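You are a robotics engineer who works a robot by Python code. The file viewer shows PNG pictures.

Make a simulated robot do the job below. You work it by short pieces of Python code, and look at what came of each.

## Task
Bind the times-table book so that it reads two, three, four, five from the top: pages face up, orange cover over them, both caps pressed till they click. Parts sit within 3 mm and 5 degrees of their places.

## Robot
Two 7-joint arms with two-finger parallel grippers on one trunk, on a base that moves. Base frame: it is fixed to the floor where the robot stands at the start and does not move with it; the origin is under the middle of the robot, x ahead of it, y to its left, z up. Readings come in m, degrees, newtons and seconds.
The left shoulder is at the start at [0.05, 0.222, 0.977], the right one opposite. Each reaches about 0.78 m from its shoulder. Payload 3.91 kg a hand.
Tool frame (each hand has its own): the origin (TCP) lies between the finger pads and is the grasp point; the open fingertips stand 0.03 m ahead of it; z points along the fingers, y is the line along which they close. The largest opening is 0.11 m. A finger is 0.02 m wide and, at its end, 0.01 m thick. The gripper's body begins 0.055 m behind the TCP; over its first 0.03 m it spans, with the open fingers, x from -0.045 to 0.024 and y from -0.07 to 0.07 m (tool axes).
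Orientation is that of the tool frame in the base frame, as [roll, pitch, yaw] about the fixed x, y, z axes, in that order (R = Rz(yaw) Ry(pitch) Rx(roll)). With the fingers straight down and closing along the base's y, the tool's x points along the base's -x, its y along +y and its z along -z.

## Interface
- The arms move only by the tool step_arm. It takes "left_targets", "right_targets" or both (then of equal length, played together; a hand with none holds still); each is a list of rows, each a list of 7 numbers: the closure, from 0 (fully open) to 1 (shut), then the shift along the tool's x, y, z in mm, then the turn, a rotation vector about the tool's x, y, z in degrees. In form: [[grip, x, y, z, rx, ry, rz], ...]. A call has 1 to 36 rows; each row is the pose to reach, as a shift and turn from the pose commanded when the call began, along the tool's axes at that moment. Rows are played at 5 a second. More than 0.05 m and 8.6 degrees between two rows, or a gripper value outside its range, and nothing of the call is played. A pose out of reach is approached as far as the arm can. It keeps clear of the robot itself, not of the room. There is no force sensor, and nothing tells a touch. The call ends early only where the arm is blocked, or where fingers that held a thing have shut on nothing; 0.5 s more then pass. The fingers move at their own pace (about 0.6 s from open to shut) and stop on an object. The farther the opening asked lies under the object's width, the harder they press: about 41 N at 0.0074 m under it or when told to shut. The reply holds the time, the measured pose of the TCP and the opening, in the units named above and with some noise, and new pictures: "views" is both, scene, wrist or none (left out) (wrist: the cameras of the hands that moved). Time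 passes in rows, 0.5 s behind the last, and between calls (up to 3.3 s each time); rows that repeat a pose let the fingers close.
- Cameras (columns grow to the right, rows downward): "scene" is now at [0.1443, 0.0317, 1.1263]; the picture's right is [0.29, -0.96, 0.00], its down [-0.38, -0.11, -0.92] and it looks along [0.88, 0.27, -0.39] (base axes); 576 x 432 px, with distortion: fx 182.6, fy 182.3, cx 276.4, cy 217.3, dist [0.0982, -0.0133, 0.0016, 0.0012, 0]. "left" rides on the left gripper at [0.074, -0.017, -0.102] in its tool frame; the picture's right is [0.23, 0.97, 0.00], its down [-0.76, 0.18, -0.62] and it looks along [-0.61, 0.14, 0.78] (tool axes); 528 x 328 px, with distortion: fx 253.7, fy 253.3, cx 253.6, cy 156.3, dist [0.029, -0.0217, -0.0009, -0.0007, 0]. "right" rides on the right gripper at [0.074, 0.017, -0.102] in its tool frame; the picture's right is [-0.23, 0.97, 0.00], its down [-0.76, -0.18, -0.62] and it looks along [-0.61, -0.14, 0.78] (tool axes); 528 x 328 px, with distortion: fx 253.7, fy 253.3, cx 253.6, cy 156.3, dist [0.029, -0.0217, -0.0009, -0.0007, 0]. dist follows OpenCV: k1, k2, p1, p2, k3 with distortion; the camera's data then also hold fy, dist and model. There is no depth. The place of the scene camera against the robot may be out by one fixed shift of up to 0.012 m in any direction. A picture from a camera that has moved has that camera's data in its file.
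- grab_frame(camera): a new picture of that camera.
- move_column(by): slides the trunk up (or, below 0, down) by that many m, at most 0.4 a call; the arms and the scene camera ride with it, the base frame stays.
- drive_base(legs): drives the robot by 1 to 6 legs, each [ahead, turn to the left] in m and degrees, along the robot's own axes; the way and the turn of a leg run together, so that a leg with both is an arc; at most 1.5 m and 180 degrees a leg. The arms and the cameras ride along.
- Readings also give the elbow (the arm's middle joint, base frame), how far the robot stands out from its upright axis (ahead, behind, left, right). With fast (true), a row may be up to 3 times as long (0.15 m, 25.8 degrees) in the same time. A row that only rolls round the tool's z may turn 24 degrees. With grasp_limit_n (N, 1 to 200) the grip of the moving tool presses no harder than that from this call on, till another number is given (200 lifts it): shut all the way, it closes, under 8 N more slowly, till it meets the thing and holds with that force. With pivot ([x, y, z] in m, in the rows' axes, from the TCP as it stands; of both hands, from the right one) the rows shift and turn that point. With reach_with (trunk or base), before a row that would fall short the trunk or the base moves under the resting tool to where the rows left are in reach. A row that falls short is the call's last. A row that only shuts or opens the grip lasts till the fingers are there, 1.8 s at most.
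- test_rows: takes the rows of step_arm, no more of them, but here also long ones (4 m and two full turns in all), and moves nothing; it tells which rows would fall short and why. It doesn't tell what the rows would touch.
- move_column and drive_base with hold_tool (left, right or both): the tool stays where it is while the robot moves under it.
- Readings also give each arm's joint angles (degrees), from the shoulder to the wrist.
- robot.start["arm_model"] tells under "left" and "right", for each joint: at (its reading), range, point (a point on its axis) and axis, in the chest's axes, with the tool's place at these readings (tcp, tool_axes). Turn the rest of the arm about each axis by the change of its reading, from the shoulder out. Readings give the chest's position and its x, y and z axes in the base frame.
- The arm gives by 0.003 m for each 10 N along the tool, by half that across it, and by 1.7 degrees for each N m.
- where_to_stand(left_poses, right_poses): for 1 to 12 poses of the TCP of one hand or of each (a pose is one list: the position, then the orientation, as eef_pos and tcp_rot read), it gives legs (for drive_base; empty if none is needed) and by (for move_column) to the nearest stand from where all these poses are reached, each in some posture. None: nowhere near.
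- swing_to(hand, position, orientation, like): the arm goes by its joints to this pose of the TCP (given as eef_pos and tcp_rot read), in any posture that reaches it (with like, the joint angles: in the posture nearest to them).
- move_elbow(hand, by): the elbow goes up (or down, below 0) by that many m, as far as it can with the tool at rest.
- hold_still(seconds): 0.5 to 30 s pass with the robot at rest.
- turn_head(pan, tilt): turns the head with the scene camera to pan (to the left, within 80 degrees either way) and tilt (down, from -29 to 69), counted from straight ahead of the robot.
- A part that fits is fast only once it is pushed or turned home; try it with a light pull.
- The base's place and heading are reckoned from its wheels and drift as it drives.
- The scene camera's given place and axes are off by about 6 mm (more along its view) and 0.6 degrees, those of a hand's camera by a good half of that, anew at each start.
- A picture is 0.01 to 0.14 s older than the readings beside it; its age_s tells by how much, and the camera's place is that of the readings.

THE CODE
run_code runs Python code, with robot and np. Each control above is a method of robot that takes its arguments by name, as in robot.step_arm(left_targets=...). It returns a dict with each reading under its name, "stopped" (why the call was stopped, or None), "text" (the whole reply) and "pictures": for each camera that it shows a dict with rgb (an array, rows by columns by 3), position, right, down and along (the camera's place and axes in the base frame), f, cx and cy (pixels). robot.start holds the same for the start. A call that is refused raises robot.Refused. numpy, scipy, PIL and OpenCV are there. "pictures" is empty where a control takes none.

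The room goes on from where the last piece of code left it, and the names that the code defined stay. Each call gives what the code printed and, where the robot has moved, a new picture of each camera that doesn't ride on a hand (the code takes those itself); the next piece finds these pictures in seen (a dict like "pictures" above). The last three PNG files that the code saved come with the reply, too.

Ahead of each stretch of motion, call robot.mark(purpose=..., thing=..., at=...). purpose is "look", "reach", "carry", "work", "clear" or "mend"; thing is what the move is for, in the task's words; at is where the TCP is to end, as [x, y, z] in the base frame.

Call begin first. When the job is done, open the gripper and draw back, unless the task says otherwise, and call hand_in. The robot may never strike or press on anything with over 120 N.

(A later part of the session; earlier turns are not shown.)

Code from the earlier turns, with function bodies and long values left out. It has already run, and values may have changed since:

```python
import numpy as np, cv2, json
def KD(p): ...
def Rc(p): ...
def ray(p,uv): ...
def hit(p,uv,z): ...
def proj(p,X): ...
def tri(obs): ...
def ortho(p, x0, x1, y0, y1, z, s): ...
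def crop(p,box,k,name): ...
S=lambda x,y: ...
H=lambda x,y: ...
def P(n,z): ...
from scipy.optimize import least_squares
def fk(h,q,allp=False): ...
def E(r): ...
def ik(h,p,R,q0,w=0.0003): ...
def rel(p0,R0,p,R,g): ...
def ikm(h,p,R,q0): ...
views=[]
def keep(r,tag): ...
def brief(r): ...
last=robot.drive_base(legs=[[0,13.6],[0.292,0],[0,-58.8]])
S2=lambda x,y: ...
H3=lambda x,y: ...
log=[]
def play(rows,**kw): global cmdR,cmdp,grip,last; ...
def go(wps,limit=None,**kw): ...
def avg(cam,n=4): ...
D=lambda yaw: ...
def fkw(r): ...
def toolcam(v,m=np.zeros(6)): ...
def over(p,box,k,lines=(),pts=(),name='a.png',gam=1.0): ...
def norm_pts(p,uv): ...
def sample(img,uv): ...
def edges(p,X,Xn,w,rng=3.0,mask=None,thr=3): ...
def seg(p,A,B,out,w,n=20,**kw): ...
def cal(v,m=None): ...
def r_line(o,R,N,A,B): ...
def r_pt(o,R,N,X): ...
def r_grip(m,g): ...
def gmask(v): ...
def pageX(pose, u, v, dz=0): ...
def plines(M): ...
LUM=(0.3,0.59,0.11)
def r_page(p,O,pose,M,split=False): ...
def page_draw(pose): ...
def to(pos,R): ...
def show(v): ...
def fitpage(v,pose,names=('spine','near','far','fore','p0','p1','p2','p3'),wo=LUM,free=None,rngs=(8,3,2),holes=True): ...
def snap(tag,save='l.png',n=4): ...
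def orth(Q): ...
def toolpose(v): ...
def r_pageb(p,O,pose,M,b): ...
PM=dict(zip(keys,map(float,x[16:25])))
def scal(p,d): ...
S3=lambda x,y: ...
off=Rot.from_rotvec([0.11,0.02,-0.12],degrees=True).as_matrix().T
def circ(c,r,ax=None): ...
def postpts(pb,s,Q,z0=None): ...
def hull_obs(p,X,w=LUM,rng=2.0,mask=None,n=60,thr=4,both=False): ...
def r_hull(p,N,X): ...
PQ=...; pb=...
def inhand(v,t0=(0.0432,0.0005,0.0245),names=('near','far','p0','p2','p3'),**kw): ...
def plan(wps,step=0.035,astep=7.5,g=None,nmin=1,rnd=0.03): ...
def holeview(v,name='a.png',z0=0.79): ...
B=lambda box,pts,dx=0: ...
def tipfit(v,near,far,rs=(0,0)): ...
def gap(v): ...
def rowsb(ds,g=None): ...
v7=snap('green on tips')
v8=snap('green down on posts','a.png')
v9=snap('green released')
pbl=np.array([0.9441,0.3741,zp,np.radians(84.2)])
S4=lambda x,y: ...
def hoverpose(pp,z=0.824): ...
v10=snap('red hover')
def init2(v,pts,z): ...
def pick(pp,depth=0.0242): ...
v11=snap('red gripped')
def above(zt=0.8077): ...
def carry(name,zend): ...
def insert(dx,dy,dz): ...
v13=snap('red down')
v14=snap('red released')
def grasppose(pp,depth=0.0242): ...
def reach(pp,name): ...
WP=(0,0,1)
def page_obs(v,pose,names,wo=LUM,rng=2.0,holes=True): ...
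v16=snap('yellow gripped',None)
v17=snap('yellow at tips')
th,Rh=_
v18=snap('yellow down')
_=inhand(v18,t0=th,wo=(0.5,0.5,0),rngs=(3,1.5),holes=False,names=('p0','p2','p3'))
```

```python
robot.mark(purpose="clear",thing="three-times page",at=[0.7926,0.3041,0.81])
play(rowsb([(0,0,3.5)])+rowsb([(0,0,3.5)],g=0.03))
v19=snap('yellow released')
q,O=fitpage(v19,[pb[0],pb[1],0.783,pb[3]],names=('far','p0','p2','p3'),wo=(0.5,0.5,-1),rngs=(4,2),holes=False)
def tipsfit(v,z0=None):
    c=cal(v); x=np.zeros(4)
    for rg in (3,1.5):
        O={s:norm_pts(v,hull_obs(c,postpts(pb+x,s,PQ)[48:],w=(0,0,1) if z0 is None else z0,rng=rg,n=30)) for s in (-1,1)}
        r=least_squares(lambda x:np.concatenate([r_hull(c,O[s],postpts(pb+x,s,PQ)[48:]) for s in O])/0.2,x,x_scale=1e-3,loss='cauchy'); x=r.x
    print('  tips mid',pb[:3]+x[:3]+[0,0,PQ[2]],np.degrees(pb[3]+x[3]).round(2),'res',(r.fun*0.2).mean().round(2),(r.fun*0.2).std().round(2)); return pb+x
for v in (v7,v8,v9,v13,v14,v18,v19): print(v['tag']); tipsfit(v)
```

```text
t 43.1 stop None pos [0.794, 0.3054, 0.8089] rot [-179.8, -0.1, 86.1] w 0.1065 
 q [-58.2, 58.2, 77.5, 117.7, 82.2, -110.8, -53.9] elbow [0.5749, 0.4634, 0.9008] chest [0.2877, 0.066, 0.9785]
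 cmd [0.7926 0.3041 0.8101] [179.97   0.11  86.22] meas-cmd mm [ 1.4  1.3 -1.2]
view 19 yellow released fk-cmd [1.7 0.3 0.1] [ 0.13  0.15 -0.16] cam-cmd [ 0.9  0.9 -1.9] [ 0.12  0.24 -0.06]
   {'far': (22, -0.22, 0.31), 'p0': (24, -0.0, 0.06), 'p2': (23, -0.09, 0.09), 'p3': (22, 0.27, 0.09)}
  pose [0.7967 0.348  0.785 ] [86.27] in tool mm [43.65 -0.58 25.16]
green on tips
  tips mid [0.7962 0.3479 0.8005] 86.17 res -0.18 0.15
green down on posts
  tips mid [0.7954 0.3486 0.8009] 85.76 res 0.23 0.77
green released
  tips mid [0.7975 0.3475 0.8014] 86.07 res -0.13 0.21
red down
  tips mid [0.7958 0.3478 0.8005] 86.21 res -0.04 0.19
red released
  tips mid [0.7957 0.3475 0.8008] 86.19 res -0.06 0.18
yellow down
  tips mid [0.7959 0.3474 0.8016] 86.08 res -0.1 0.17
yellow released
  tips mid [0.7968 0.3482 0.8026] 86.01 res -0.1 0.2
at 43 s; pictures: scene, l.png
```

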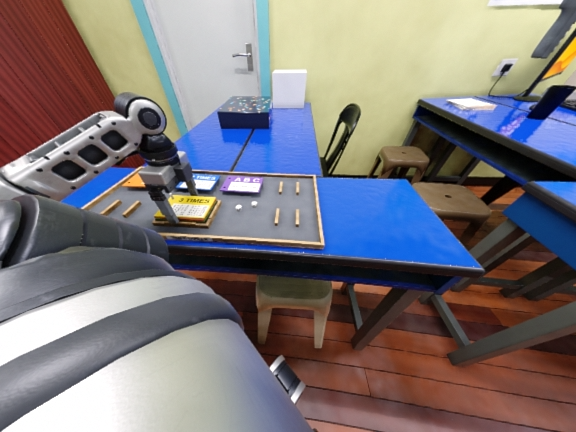

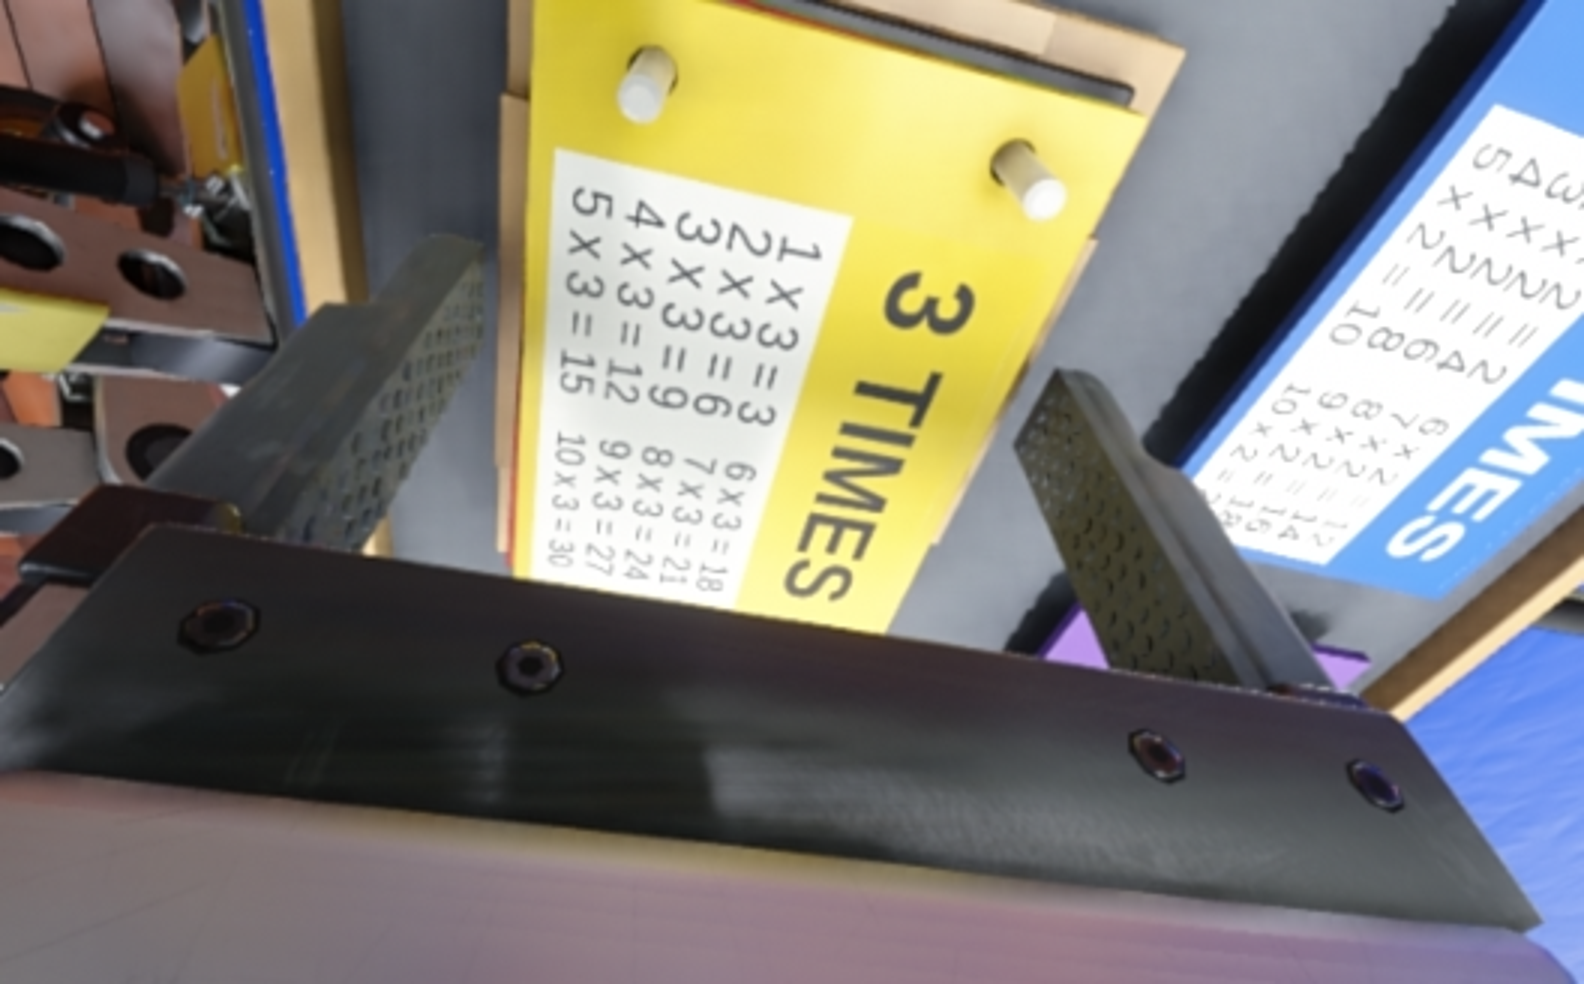

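```python
CH=np.mean([l[2]['chest position'] for l in log],0); CA=orth(np.mean([np.array(l[2]['chest axes']).T for l in log],0)); print(CH,np.std([l[2]['chest position'] for l in log],0),np.std([l[2]['chest axes'] for l in log],0))
def fkw(r):
    T,Q=fk('left',r['left_joint angles']); return CH+CA@T, CA@Q
for v in views:
    if 'q' in v: v['fk']=fkw({'left_joint angles':v['q']})
tp=np.array([tipsfit(v) for v in (v7,v9,v13,v14,v18,v19)]); pb=tp.mean(0); print(pb,tp.std(0))
def grasppose(pp,depth=0.0252):
    R=D(np.degrees(pp[3])+0.19); return np.array(pp[:3])-R@[0.0422,0.0005,depth]+[0,-0.0005,0.001],off@R
reach(pbl,"two-times page")
WP=(1,0,0)
v20=snap('blue down'); q,O=fitpage(v20,pbl,names=('near','far','p0','p2','p3'),wo=(0,0,1),rngs=(6,3,2),holes=False)
```

```text
[0.287  0.0654 0.9773] [0.0005 0.0005 0.0006] [[0.     0.     0.0001]
 [0.     0.     0.0003]
 [0.0003 0.0001 0.    ]]
  tips mid [0.7964 0.3479 0.8   ] 86.17 res -0.18 0.15
  tips mid [0.7963 0.3481 0.801 ] 86.09 res -0.13 0.22
  tips mid [0.7962 0.3482 0.8008] 86.21 res -0.04 0.19
  tips mid [0.7961 0.3478 0.8017] 86.2 res -0.06 0.18
  tips mid [0.7969 0.3476 0.8003] 86.09 res -0.1 0.17
  tips mid [0.7961 0.3476 0.8015] 86.02 res -0.1 0.2
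[0.7963 0.3479 0.7715 1.5032] [0.0003 0.0003 0.0006 0.0012]
t 45.4 stop None pos [0.9396, 0.3329, 0.7975] rot [179.8, 0.1, 84.6] w 0.1092 
 q [-47.2, 79.7, 58.6, 76.6, 80.8, -98.6, -74.0] elbow [0.6676, 0.4176, 0.9448] chest [0.2878, 0.0661, 0.9787]
 cmd [0.9395 0.3317 0.7959] [179.97   0.11  84.51] meas-cmd mm [0.1 1.2 1.6]
view 20 blue down fk-cmd [1.  0.9 0.5] [-0.22 -0.2   0.14] cam-cmd [ 0.7  0.7 -0.2] [ 0.   -0.21 -0.01]
   {'near': (23, -0.06, 0.14), 'far': (22, -0.02, 0.18), 'p0': (24, -0.0, 0.06), 'p2': (23, 0.05, 0.12), 'p3': (22, 0.03, 0.09)}
  pose [0.9446 0.3735 0.7701] [84.13] in tool mm [41.26  0.14 26.11]
at 45 s; pictures: scene, l.png
```

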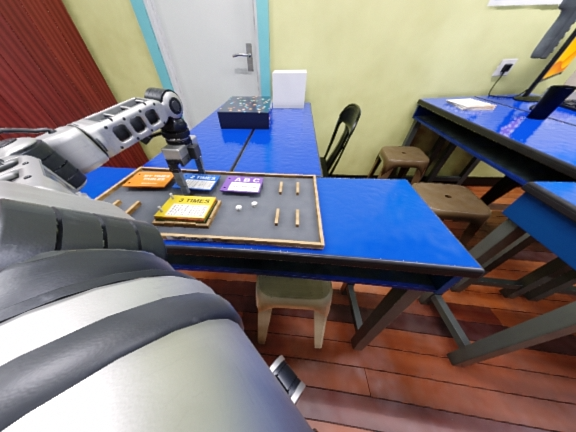

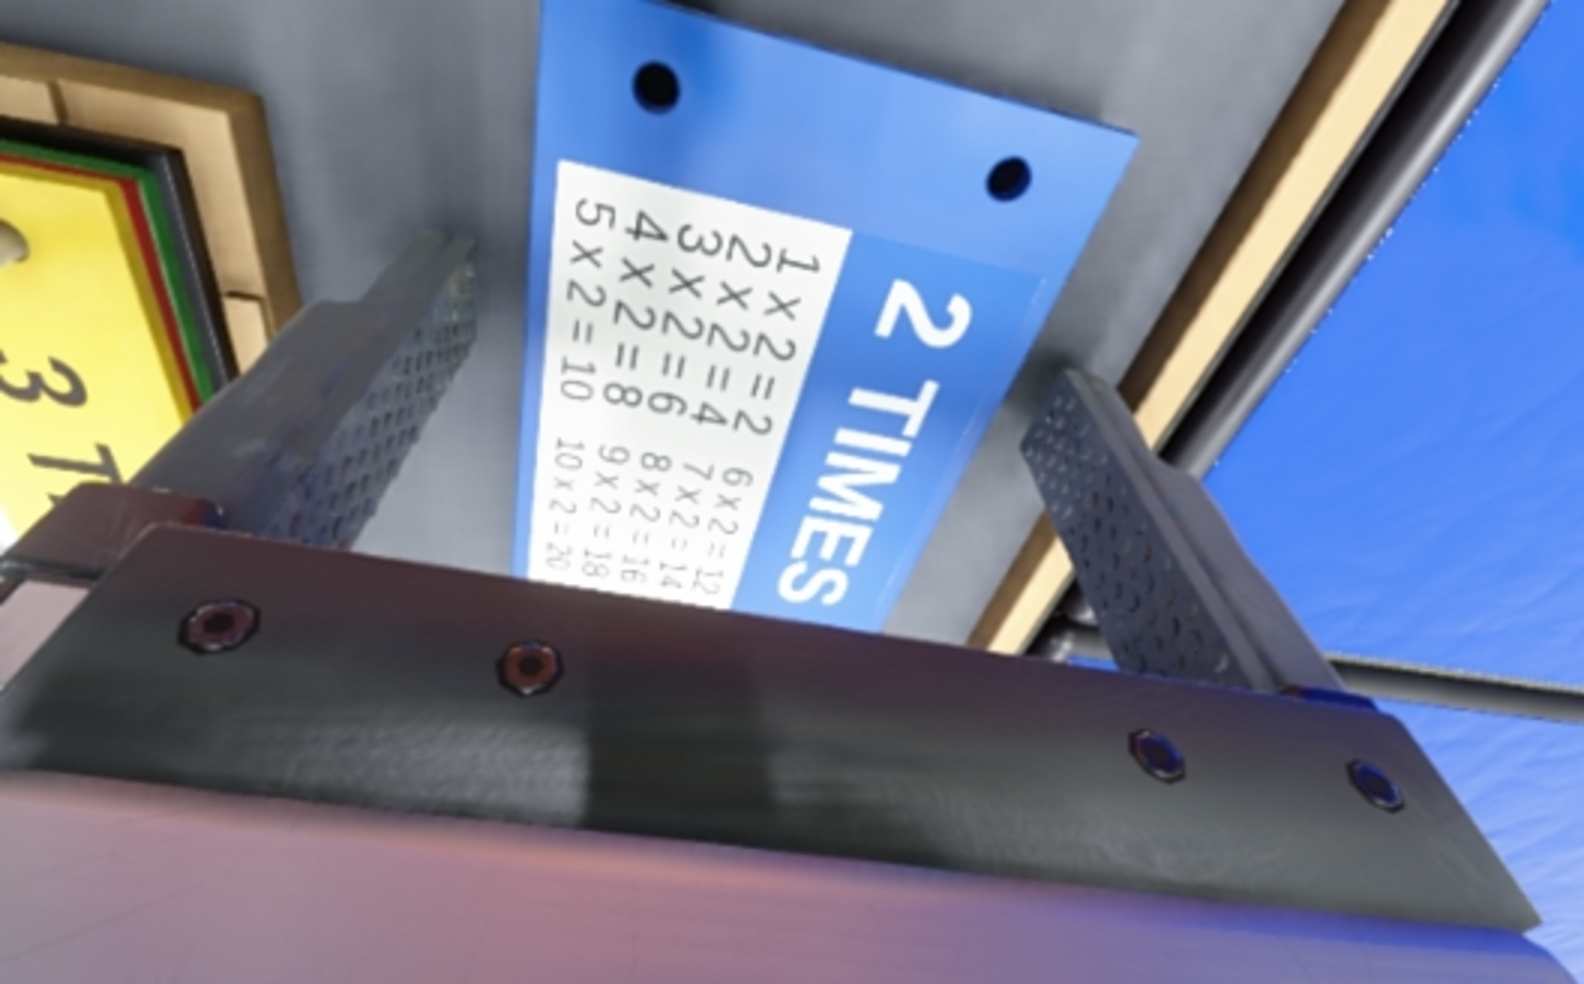

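```python
play([[0.04,0,-0.2,1.4,0,0,0],[1,0,-0.2,1.4,0,0,0]],grasp_limit_n=15)
v21=snap('blue gripped',None); th,Rh=inhand(v21,t0=(0.0413,0.0005,0.025),wo=(0,0,1),rngs=(3,1.5),names=('spine','near','far','p0','p2','p3'),holes=False)
assert 0.087<last['left_gripper_width']<0.091 and 0.022<th[2]<0.0265
carry("two-times page",0.815)
v22=snap('blue at tips'); _=inhand(v22,t0=th,wo=(0,0,1),rngs=(2,1.5),holes=False); holeview(v22); gap(v22)
```

```text
t 47.3 stop None pos [0.9395, 0.3317, 0.7955] rot [179.7, 0.1, 84.6] w 0.0891 
 q [-47.2, 79.5, 58.5, 77.0, 80.7, -98.4, -73.9] elbow [0.6629, 0.4196, 0.9441] chest [0.2877, 0.0661, 0.9787]
 cmd [0.9393 0.3317 0.7945] [179.97   0.11  84.51] meas-cmd mm [0.2 0.  1. ]
view 21 blue gripped fk-cmd [0.7 0.1 0.7] [-0.21 -0.33  0.  ] cam-cmd [0.6 1.2 0.9] [-0.05 -0.18  0.05]
   {'spine': (19, -0.07, 0.24), 'near': (15, -0.03, 0.14), 'far': (16, 0.0, 0.22), 'p0': (24, 0.04, 0.07), 'p2': (22, 0.0, 0.16), 'p3': (22, 0.02, 0.06)}
  pose [0.9447 0.3731 0.7707] [84.17  0.3   0.07] in tool mm [41.67  0.6  24.31]
  rot in tool [0.68 0.35 0.34]
t 49.6 stop None pos [0.7935, 0.3079, 0.8307] rot [179.8, 0.1, 86.5] w 0.0891 
 q [-60.0, 59.3, 82.7, 117.2, 84.9, -113.3, -53.4] elbow [0.5746, 0.4628, 0.9091] chest [0.2878, 0.066, 0.9785]
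 cmd [0.793  0.3057 0.8321] [179.97   0.11  86.46] meas-cmd mm [ 0.5  2.2 -1.4]
view 22 blue at tips fk-cmd [-0.3  1.9 -1.3] [-0.03 -0.07 -0.01] cam-cmd [ 1.6  2.5 -1.3] [ 0.13 -0.12 -0.05]
   {'near': (15, 0.05, 0.33), 'far': (16, -0.11, 0.61), 'p0': (24, 0.0, 0.09), 'p2': (22, 0.02, 0.19), 'p3': (22, 0.01, 0.07)}
  pose [0.7959 0.349  0.8065] [86.14  0.37  0.25] in tool mm [41.67  0.57 24.18]
  rot in tool [0.47 0.39 0.31]
box (205, 16, 233, 44)
box (324, 46, 352, 74)
-1 model tip-hole mm [ 0.4  -1.21 -1.75]
1 model tip-hole mm [ 0.41 -1.19 -1.19]
at 50 s; pictures: scene, l.png, a.png
```

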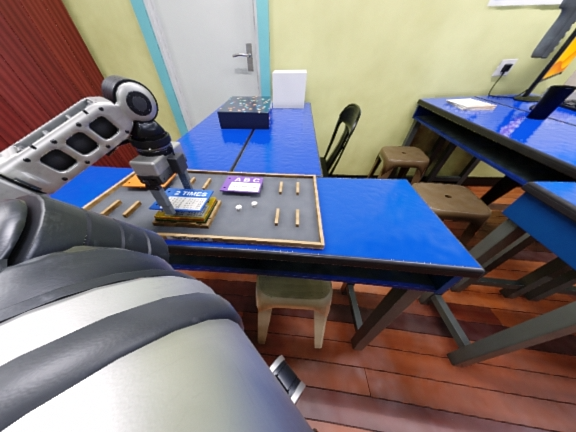

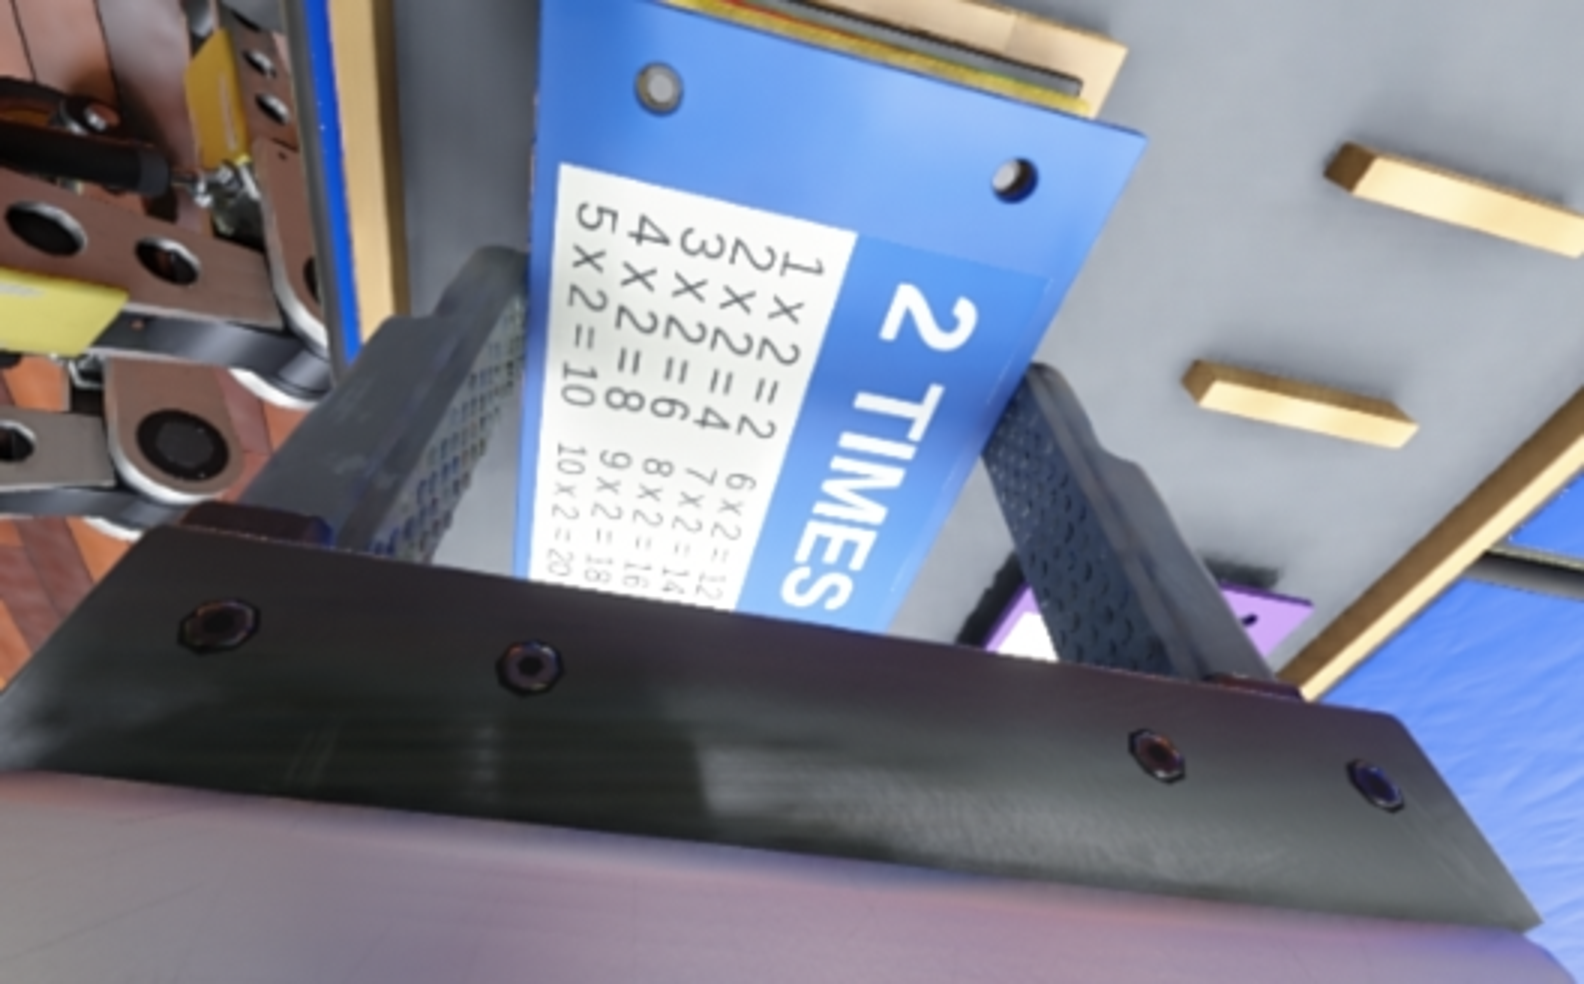

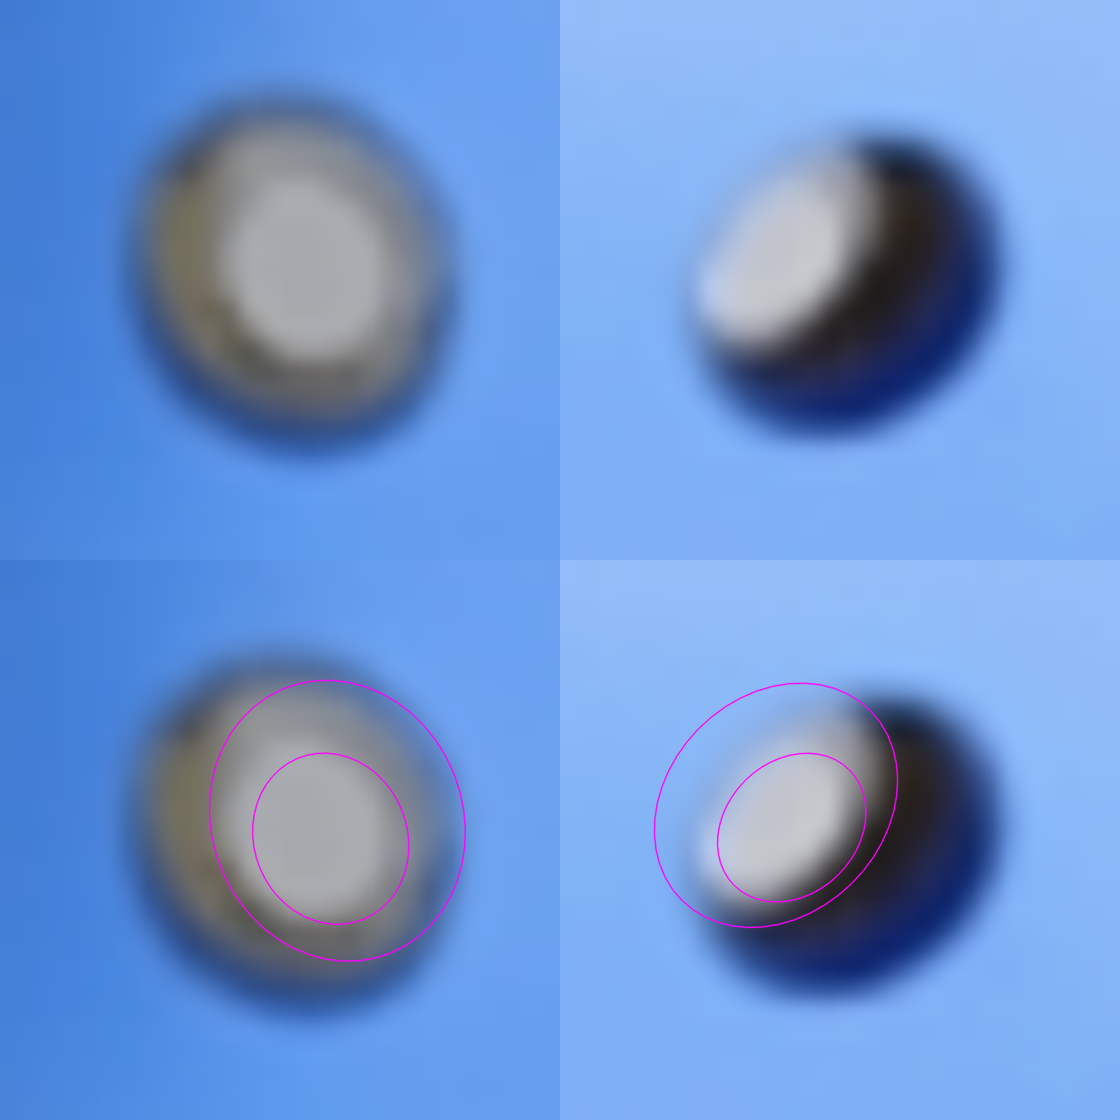

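```python
insert(-0.1,-0.7,16.6)
v23=snap('blue down on posts'); _=inhand(v23,t0=th,wo=(-0.5,0,1),rngs=(3,1.5),holes=False); tipsfit(v23,(1,0,0))
```

```text
t 51.4 stop None pos [0.793, 0.3046, 0.8148] rot [179.9, 0.1, 86.5] w 0.0891 
 q [-56.4, 58.0, 78.0, 117.7, 82.1, -112.7, -53.9] elbow [0.5758, 0.4588, 0.8961] chest [0.2875, 0.066, 0.9786]
 cmd [0.7929 0.305  0.8155] [179.97   0.11  86.46] meas-cmd mm [ 0.1 -0.4 -0.7]
view 23 blue down on posts fk-cmd [ 0.3  0.6 -0. ] [-0.04 -0.14 -0.05] cam-cmd [-0.1  1.5  1. ] [-0.03 -0.04 -0.03]
   {'near': (15, 0.03, 0.25), 'far': (16, 0.01, 0.16), 'p0': (24, 0.0, 0.07), 'p2': (22, -0.02, 0.19), 'p3': (22, 0.01, 0.04)}
  pose [0.7964 0.3471 0.7912] [86.14  0.27  0.32] in tool mm [41.64  0.52 24.18]
  rot in tool [0.44 0.46 0.27]
  tips mid [0.7962 0.3477 0.801 ] 86.16 res -0.04 0.16
at 51 s; pictures: scene, l.png
```

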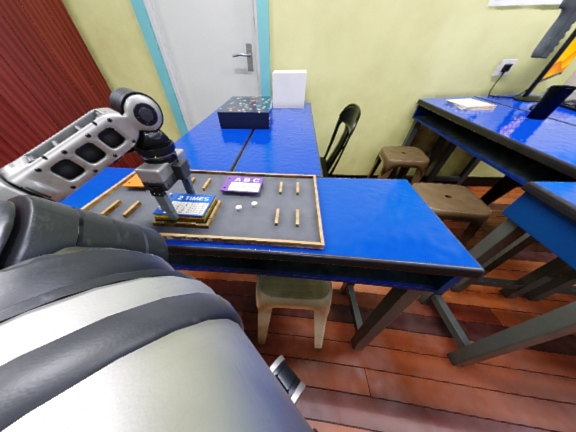

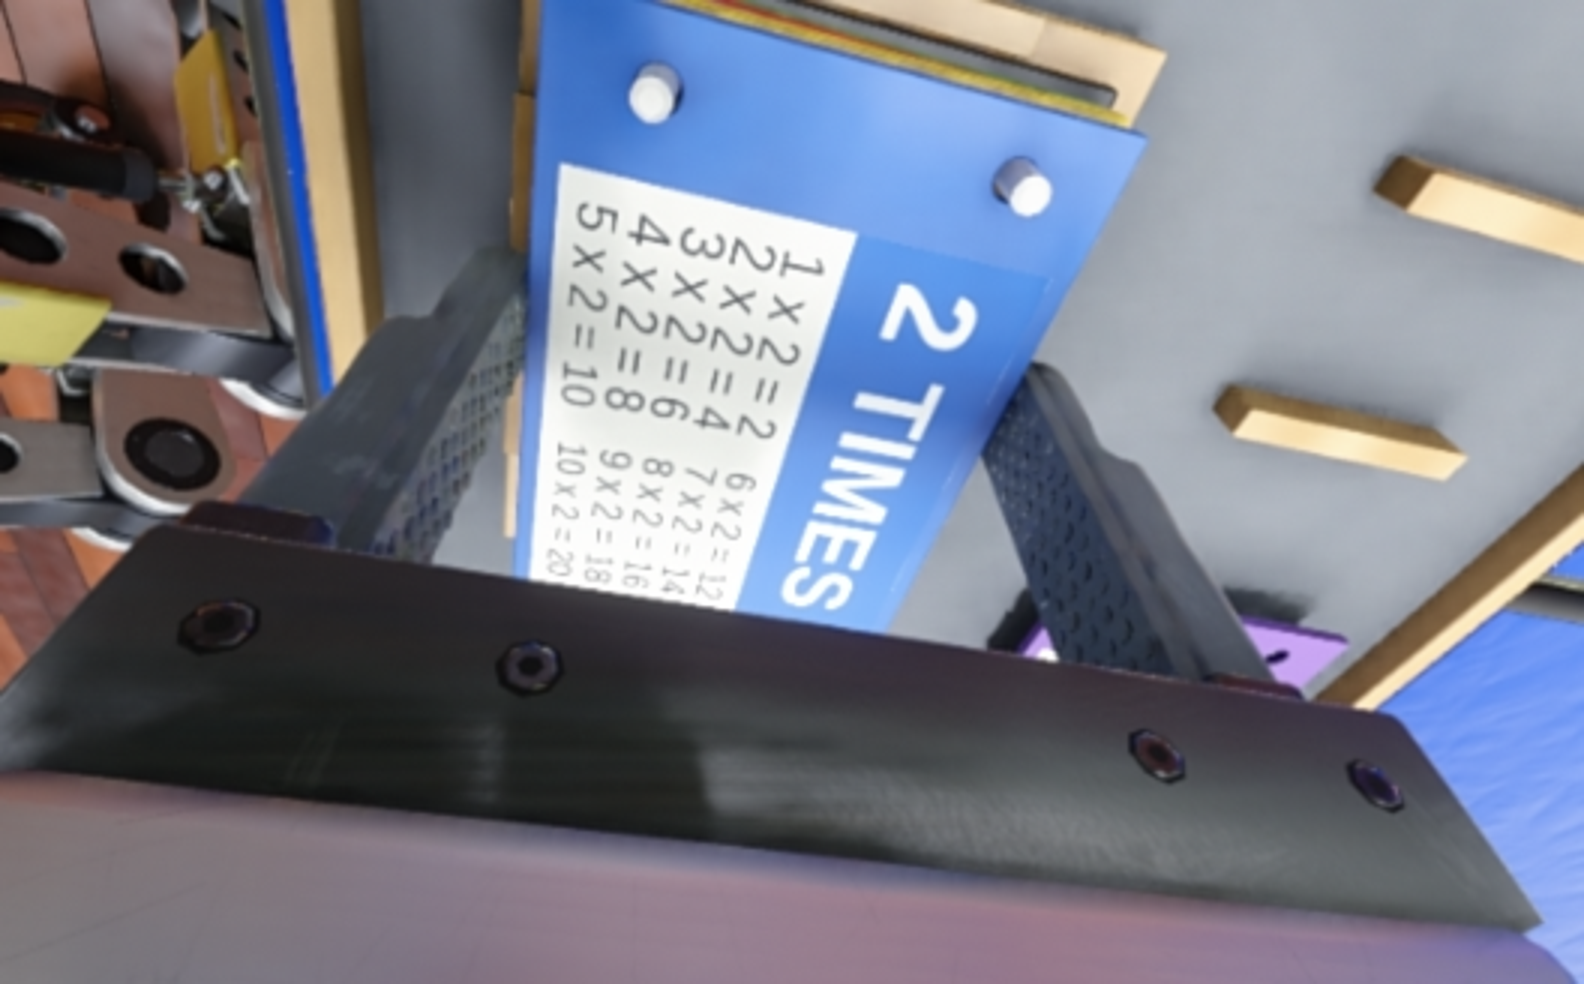

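```python
robot.mark(purpose="clear",thing="two-times page",at=[0.7929,0.305,0.8143])
play(rowsb([(0,0,-1.2)])+rowsb([(0,0,-1.2)],g=0.03))
v24=snap('blue released','a.png')
q,O=fitpage(v24,[pb[0],pb[1],0.7875,pb[3]],names=('far','p0','p2','p3'),wo=(-0.5,0,1),rngs=(4,2),holes=False); tq=tipsfit(v24,(1,0,0)); print('post above page mm',(tq[2]+PQ[2]-q[2])*1000)
pos_=[fitpage(v,po,names=('spine','near','far','fore'),wo=LUM,rngs=(2,2,1.5),free=[0,1,3])[0] for v,po in ((v10,[0.9495,0.5255,0.770,np.radians(88.8)]),(v11,[0.9495,0.5255,0.770,np.radians(88.8)]))]
po=np.mean(pos_,0)
assert tq[2]+PQ[2]-q[2]>0.012
reach(po,"orange cover")
v25=snap('orange down'); q,O=fitpage(v25,po,names=('near','far','spine'),wo=(1,0,0),rngs=(6,3,2))
```

```text
t 52.2 stop None pos [0.7925, 0.307, 0.8123] rot [179.9, 0.1, 86.5] w 0.1065 
 q [-56.5, 57.8, 77.7, 117.7, 81.9, -112.4, -54.1] elbow [0.5721, 0.4584, 0.896] chest [0.2877, 0.0661, 0.9784]
 cmd [0.7929 0.305  0.8143] [179.97   0.11  86.46] meas-cmd mm [-0.4  2.  -2. ]
view 24 blue released fk-cmd [ 0.1  1.1 -1. ] [-0.02 -0.07 -0.09] cam-cmd [-0.5  1.3 -1.7] [ 0.02 -0.08 -0.09]
   {'far': (22, -0.02, 0.11), 'p0': (24, -0.0, 0.07), 'p2': (22, -0.01, 0.11), 'p3': (22, 0.03, 0.08)}
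  pose [0.7964 0.3469 0.7877] [86.12] in tool mm [41.    0.77 25.44]
  tips mid [0.7962 0.3475 0.8019] 86.15 res -0.03 0.17
post above page mm 14.173282367756723
   {'spine': (14, -0.07, 0.27), 'near': (13, 0.78, 0.26), 'far': (16, -0.34, 0.27), 'h-1': (20, -0.11, 0.2)}
  pose [0.9506 0.5256 0.77  ] [89.7] in tool mm [ 51.24 138.49  54.75]
   {'spine': (9, -0.19, 0.33), 'near': (11, 0.54, 0.24), 'far': (11, -0.19, 0.2), 'h-1': (20, -0.08, 0.19)}
  pose [0.95   0.5256 0.77  ] [89.62] in tool mm [ 43.03 135.09  24.21]
t 54.9 stop None pos [0.9486, 0.4841, 0.7947] rot [180.0, 0.0, 89.9] w 0.1094 
 q [-50.3, 81.1, 67.0, 45.3, 74.5, -97.4, -99.8] elbow [0.6722, 0.4179, 0.9539] chest [0.2878, 0.0661, 0.9785]
 cmd [0.9497 0.4829 0.7962] [179.98   0.11  89.97] meas-cmd mm [-1.1  1.2 -1.5]
view 25 orange down fk-cmd [-0.5  1.2 -0.6] [-0.03 -0.06 -0.09] cam-cmd [ 0.4  1.8 -0.6] [-0.   -0.06 -0.07]
   {'spine': (24, 0.07, 0.25), 'near': (9, 0.25, 0.19), 'far': (24, -0.01, 0.23), 'h-1': (12, 1.1, 0.75), 'h1': (13, 1.06, 0.75)}
  pose [ 5.8366 -0.9486 -8.5372] [46.03] in tool mm [-1399.87  4877.45  9343.  ]
at 55 s; pictures: scene, a.png, l.png
```

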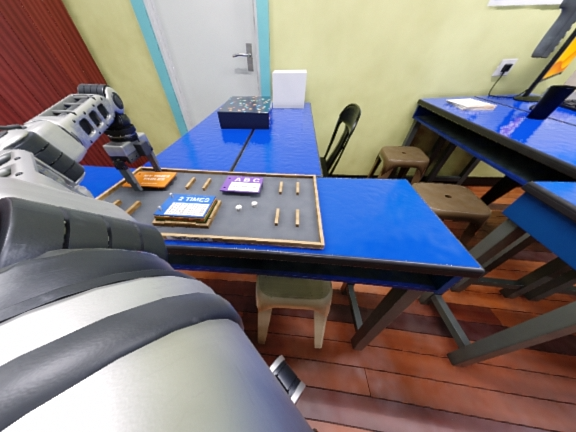

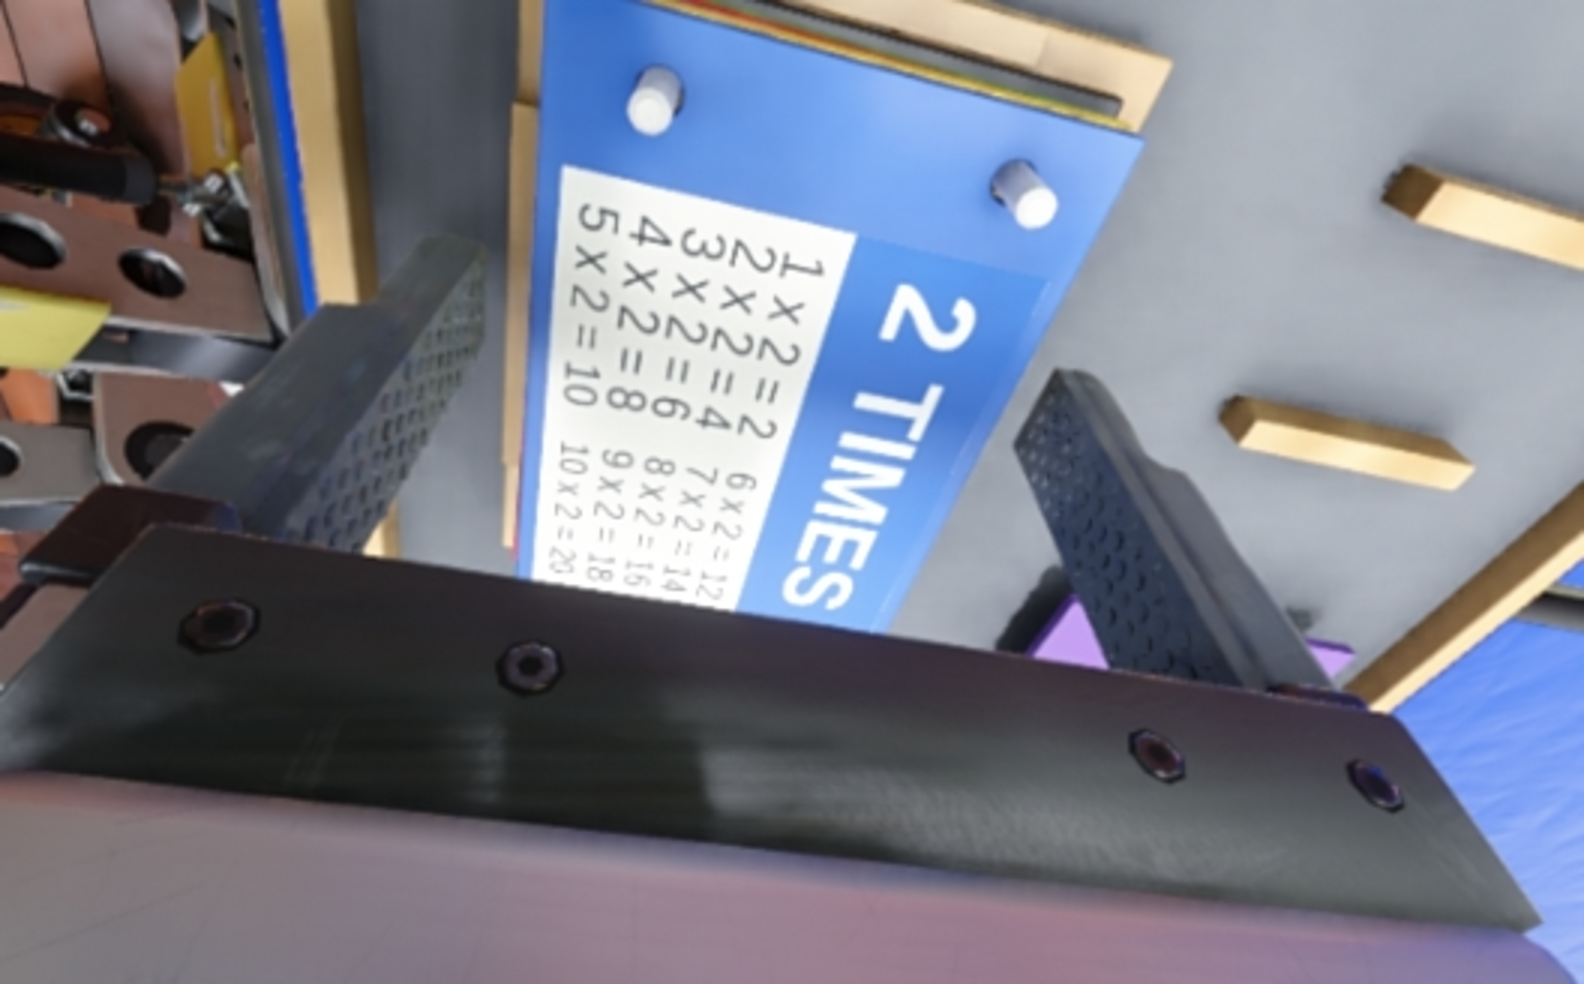

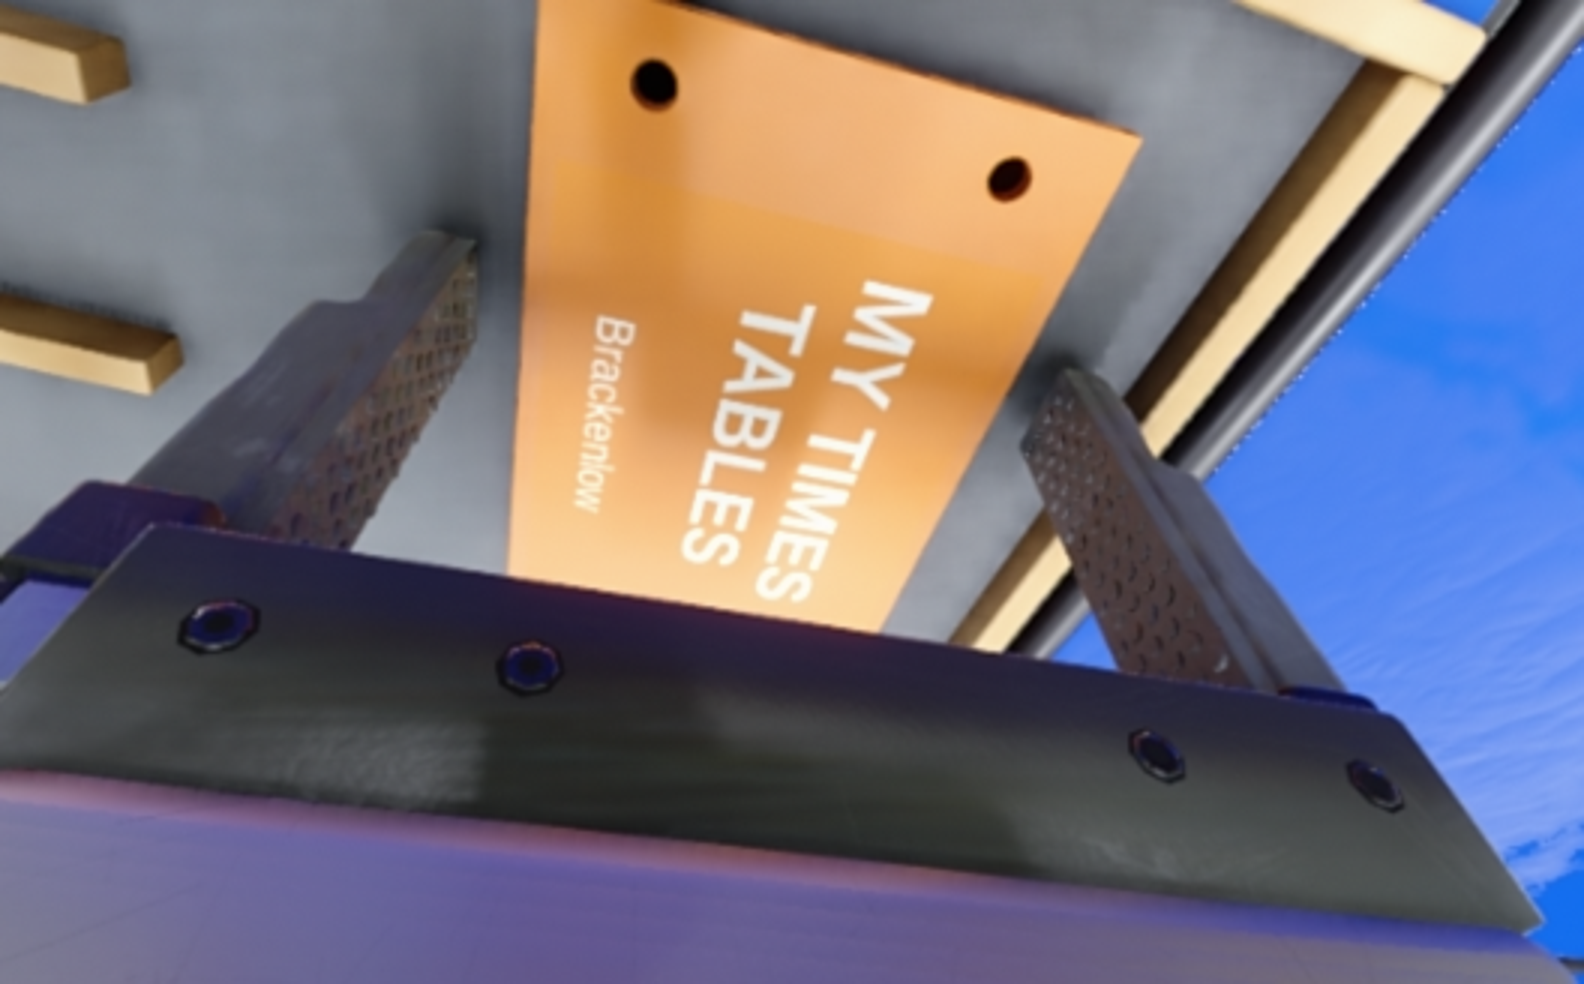

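```python
q,O=fitpage(v25,po,names=('near','far','spine'),wo=(1,0,0),rngs=(2,2,1.5))
c=cal(v25); t=c['Rt'].T@(q[:3]-c['Tt']); assert abs(t[1])<0.002 and 0.023<t[2]<0.0275
dz=float((t[2]-0.0245)*1000); dy=float((t[1]-0.0005)*1000)
play([[0.04,0,dy,dz,0,0,0],[1,0,dy,dz,0,0,0]],grasp_limit_n=15)
v26=snap('orange gripped',None); th,Rh=inhand(v26,t0=(t[0],0.0005,0.0245),wo=(1,0,0),rngs=(2,2,1.5),names=('spine','near','far'))
assert 0.087<last['left_gripper_width']<0.092 and 0.022<th[2]<0.0265
carry("orange cover",0.818)
v27=snap('orange at tips'); holeview(v27); gap(v27)
```

```text
{'spine': (19, -0.28, 0.33), 'near': (22, -0.04, 0.12), 'far': (22, 0.03, 0.09), 'h-1': (19, -0.18, 0.31), 'h1': (20, -0.12, 0.19)}
  pose [0.9492 0.5259 0.7704] [89.15] in tool mm [41.77 -0.18 25.06]
t 56.9 stop None pos [0.9484, 0.4832, 0.7952] rot [180.0, 0.0, 89.9] w 0.0893 
 q [-50.2, 80.8, 67.2, 45.9, 74.2, -97.6, -99.5] elbow [0.6691, 0.4194, 0.9536] chest [0.2877, 0.066, 0.9785]
 cmd [0.949  0.4829 0.7956] [179.98   0.11  89.97] meas-cmd mm [-0.6  0.3 -0.4]
view 26 orange gripped fk-cmd [-0.5  0.6 -0.1] [ 0.01 -0.06 -0.07] cam-cmd [-0.5  1.8 -0.8] [ 0.06  0.03 -0.13]
   {'spine': (18, -0.18, 0.26), 'near': (16, 0.01, 0.08), 'far': (16, 0.02, 0.1), 'h-1': (16, -0.54, 0.29), 'h1': (19, -0.13, 0.29)}
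  pose [0.9495 0.5261 0.771 ] [89.12 -0.04 -0.02] in tool mm [42.62  0.88 24.49]
  rot in tool [0.04 0.09 0.77]
t 59.9 stop None pos [0.7927, 0.3042, 0.8316] rot [180.0, 0.2, 86.7] w 0.0893 
 q [-59.0, 59.6, 82.0, 117.2, 84.7, -113.7, -52.7] elbow [0.5797, 0.4642, 0.9072] chest [0.2878, 0.066, 0.9787]
 cmd [0.793  0.3047 0.8323] [179.97   0.11  86.89] meas-cmd mm [-0.3 -0.5 -0.7]
view 27 orange at tips fk-cmd [ 0.5  0.7 -1.3] [-0.02 -0.06 -0.1 ] cam-cmd [ 1.3  0.8 -0.6] [-0.09 -0.09 -0.26]
box (206, 13, 234, 41)
box (325, 45, 353, 73)
-1 model tip-hole mm [-0.45 -0.09 -1.48]
1 model tip-hole mm [-0.44  0.02 -1.54]
at 60 s; pictures: scene, l.png, a.png
```

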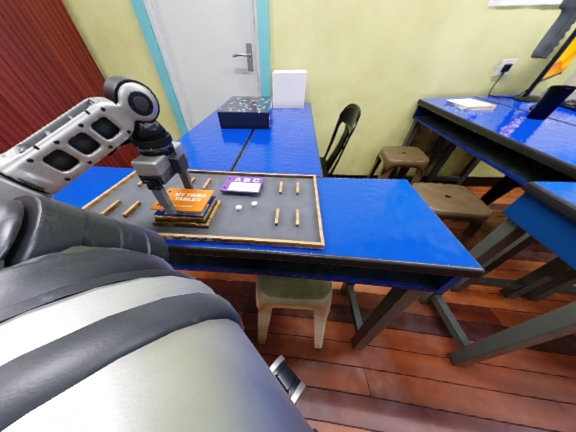

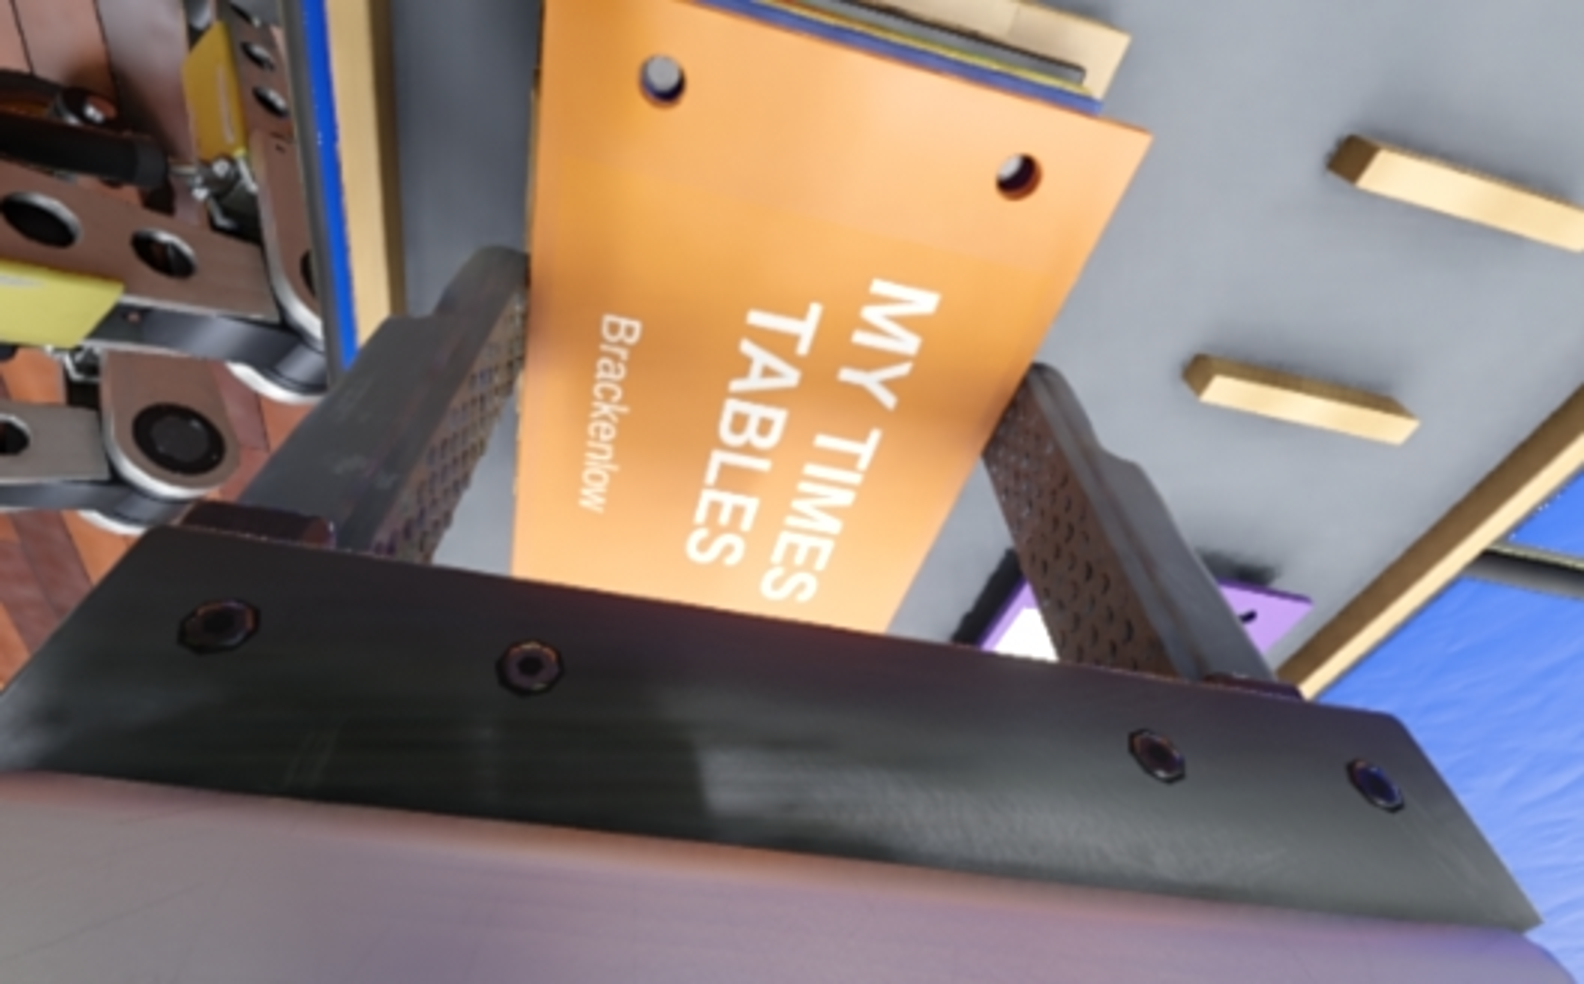

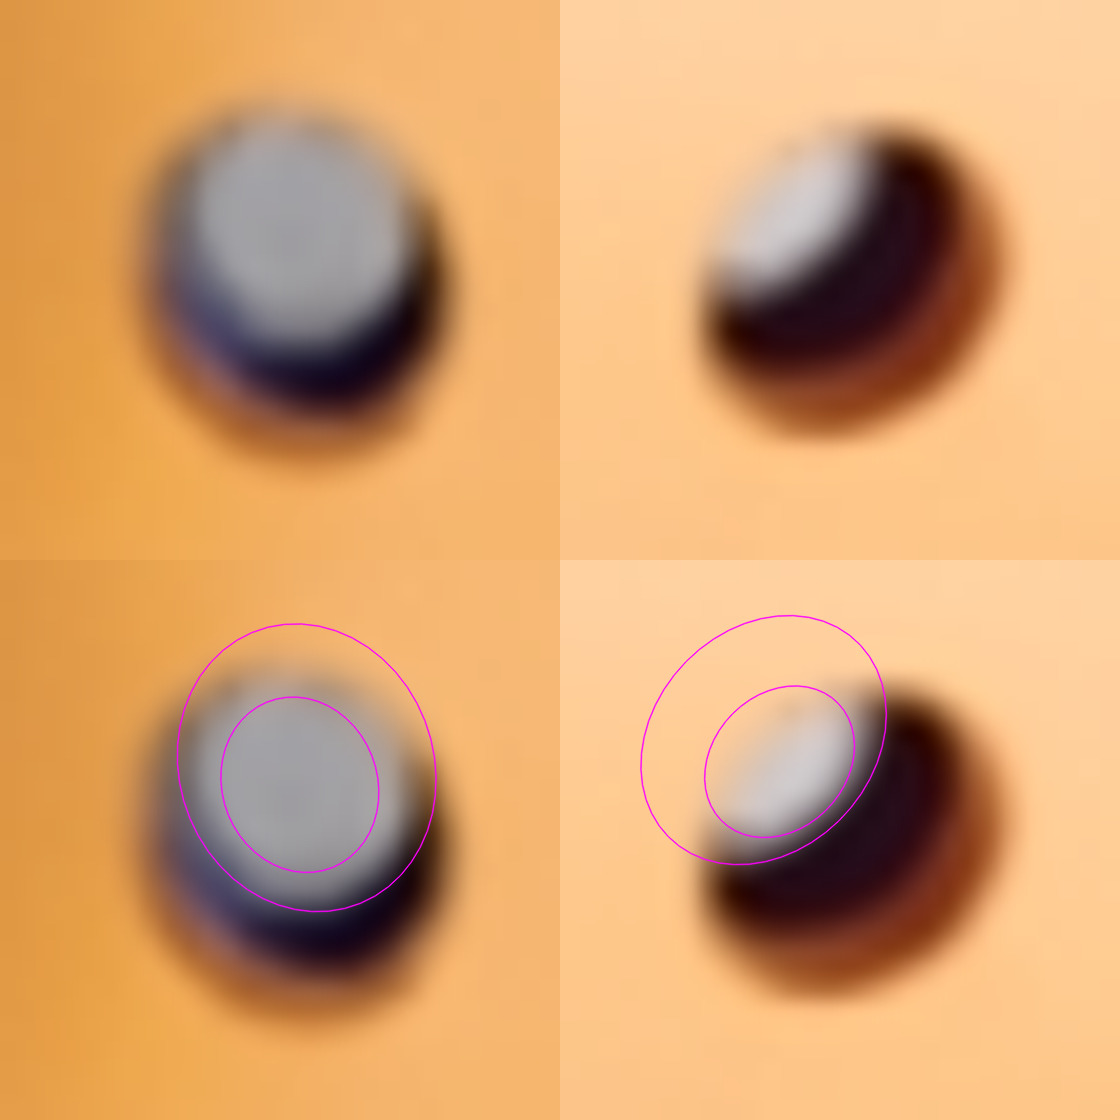

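```python
insert(-0.5,0.0,13.6)
v28=snap('orange down on posts'); tipsfit(v28)
```

```text
t 61.5 stop None pos [0.7924, 0.3054, 0.8204] rot [180.0, 0.2, 86.7] w 0.0893 
 q [-59.2, 58.5, 80.1, 117.6, 83.6, -111.8, -53.2] elbow [0.5748, 0.4615, 0.9018] chest [0.2876, 0.0659, 0.9788]
 cmd [0.7925 0.3047 0.8187] [179.97   0.11  86.89] meas-cmd mm [-0.1  0.7  1.7]
view 28 orange down on posts fk-cmd [0.2 1.1 0.4] [-0.13 -0.01 -0.1 ] cam-cmd [-1.1  1.3  1. ] [-0.14  0.01 -0.27]
  tips mid [0.796  0.3482 0.8006] 86.11 res -0.05 0.18
at 62 s; pictures: scene, l.png
```

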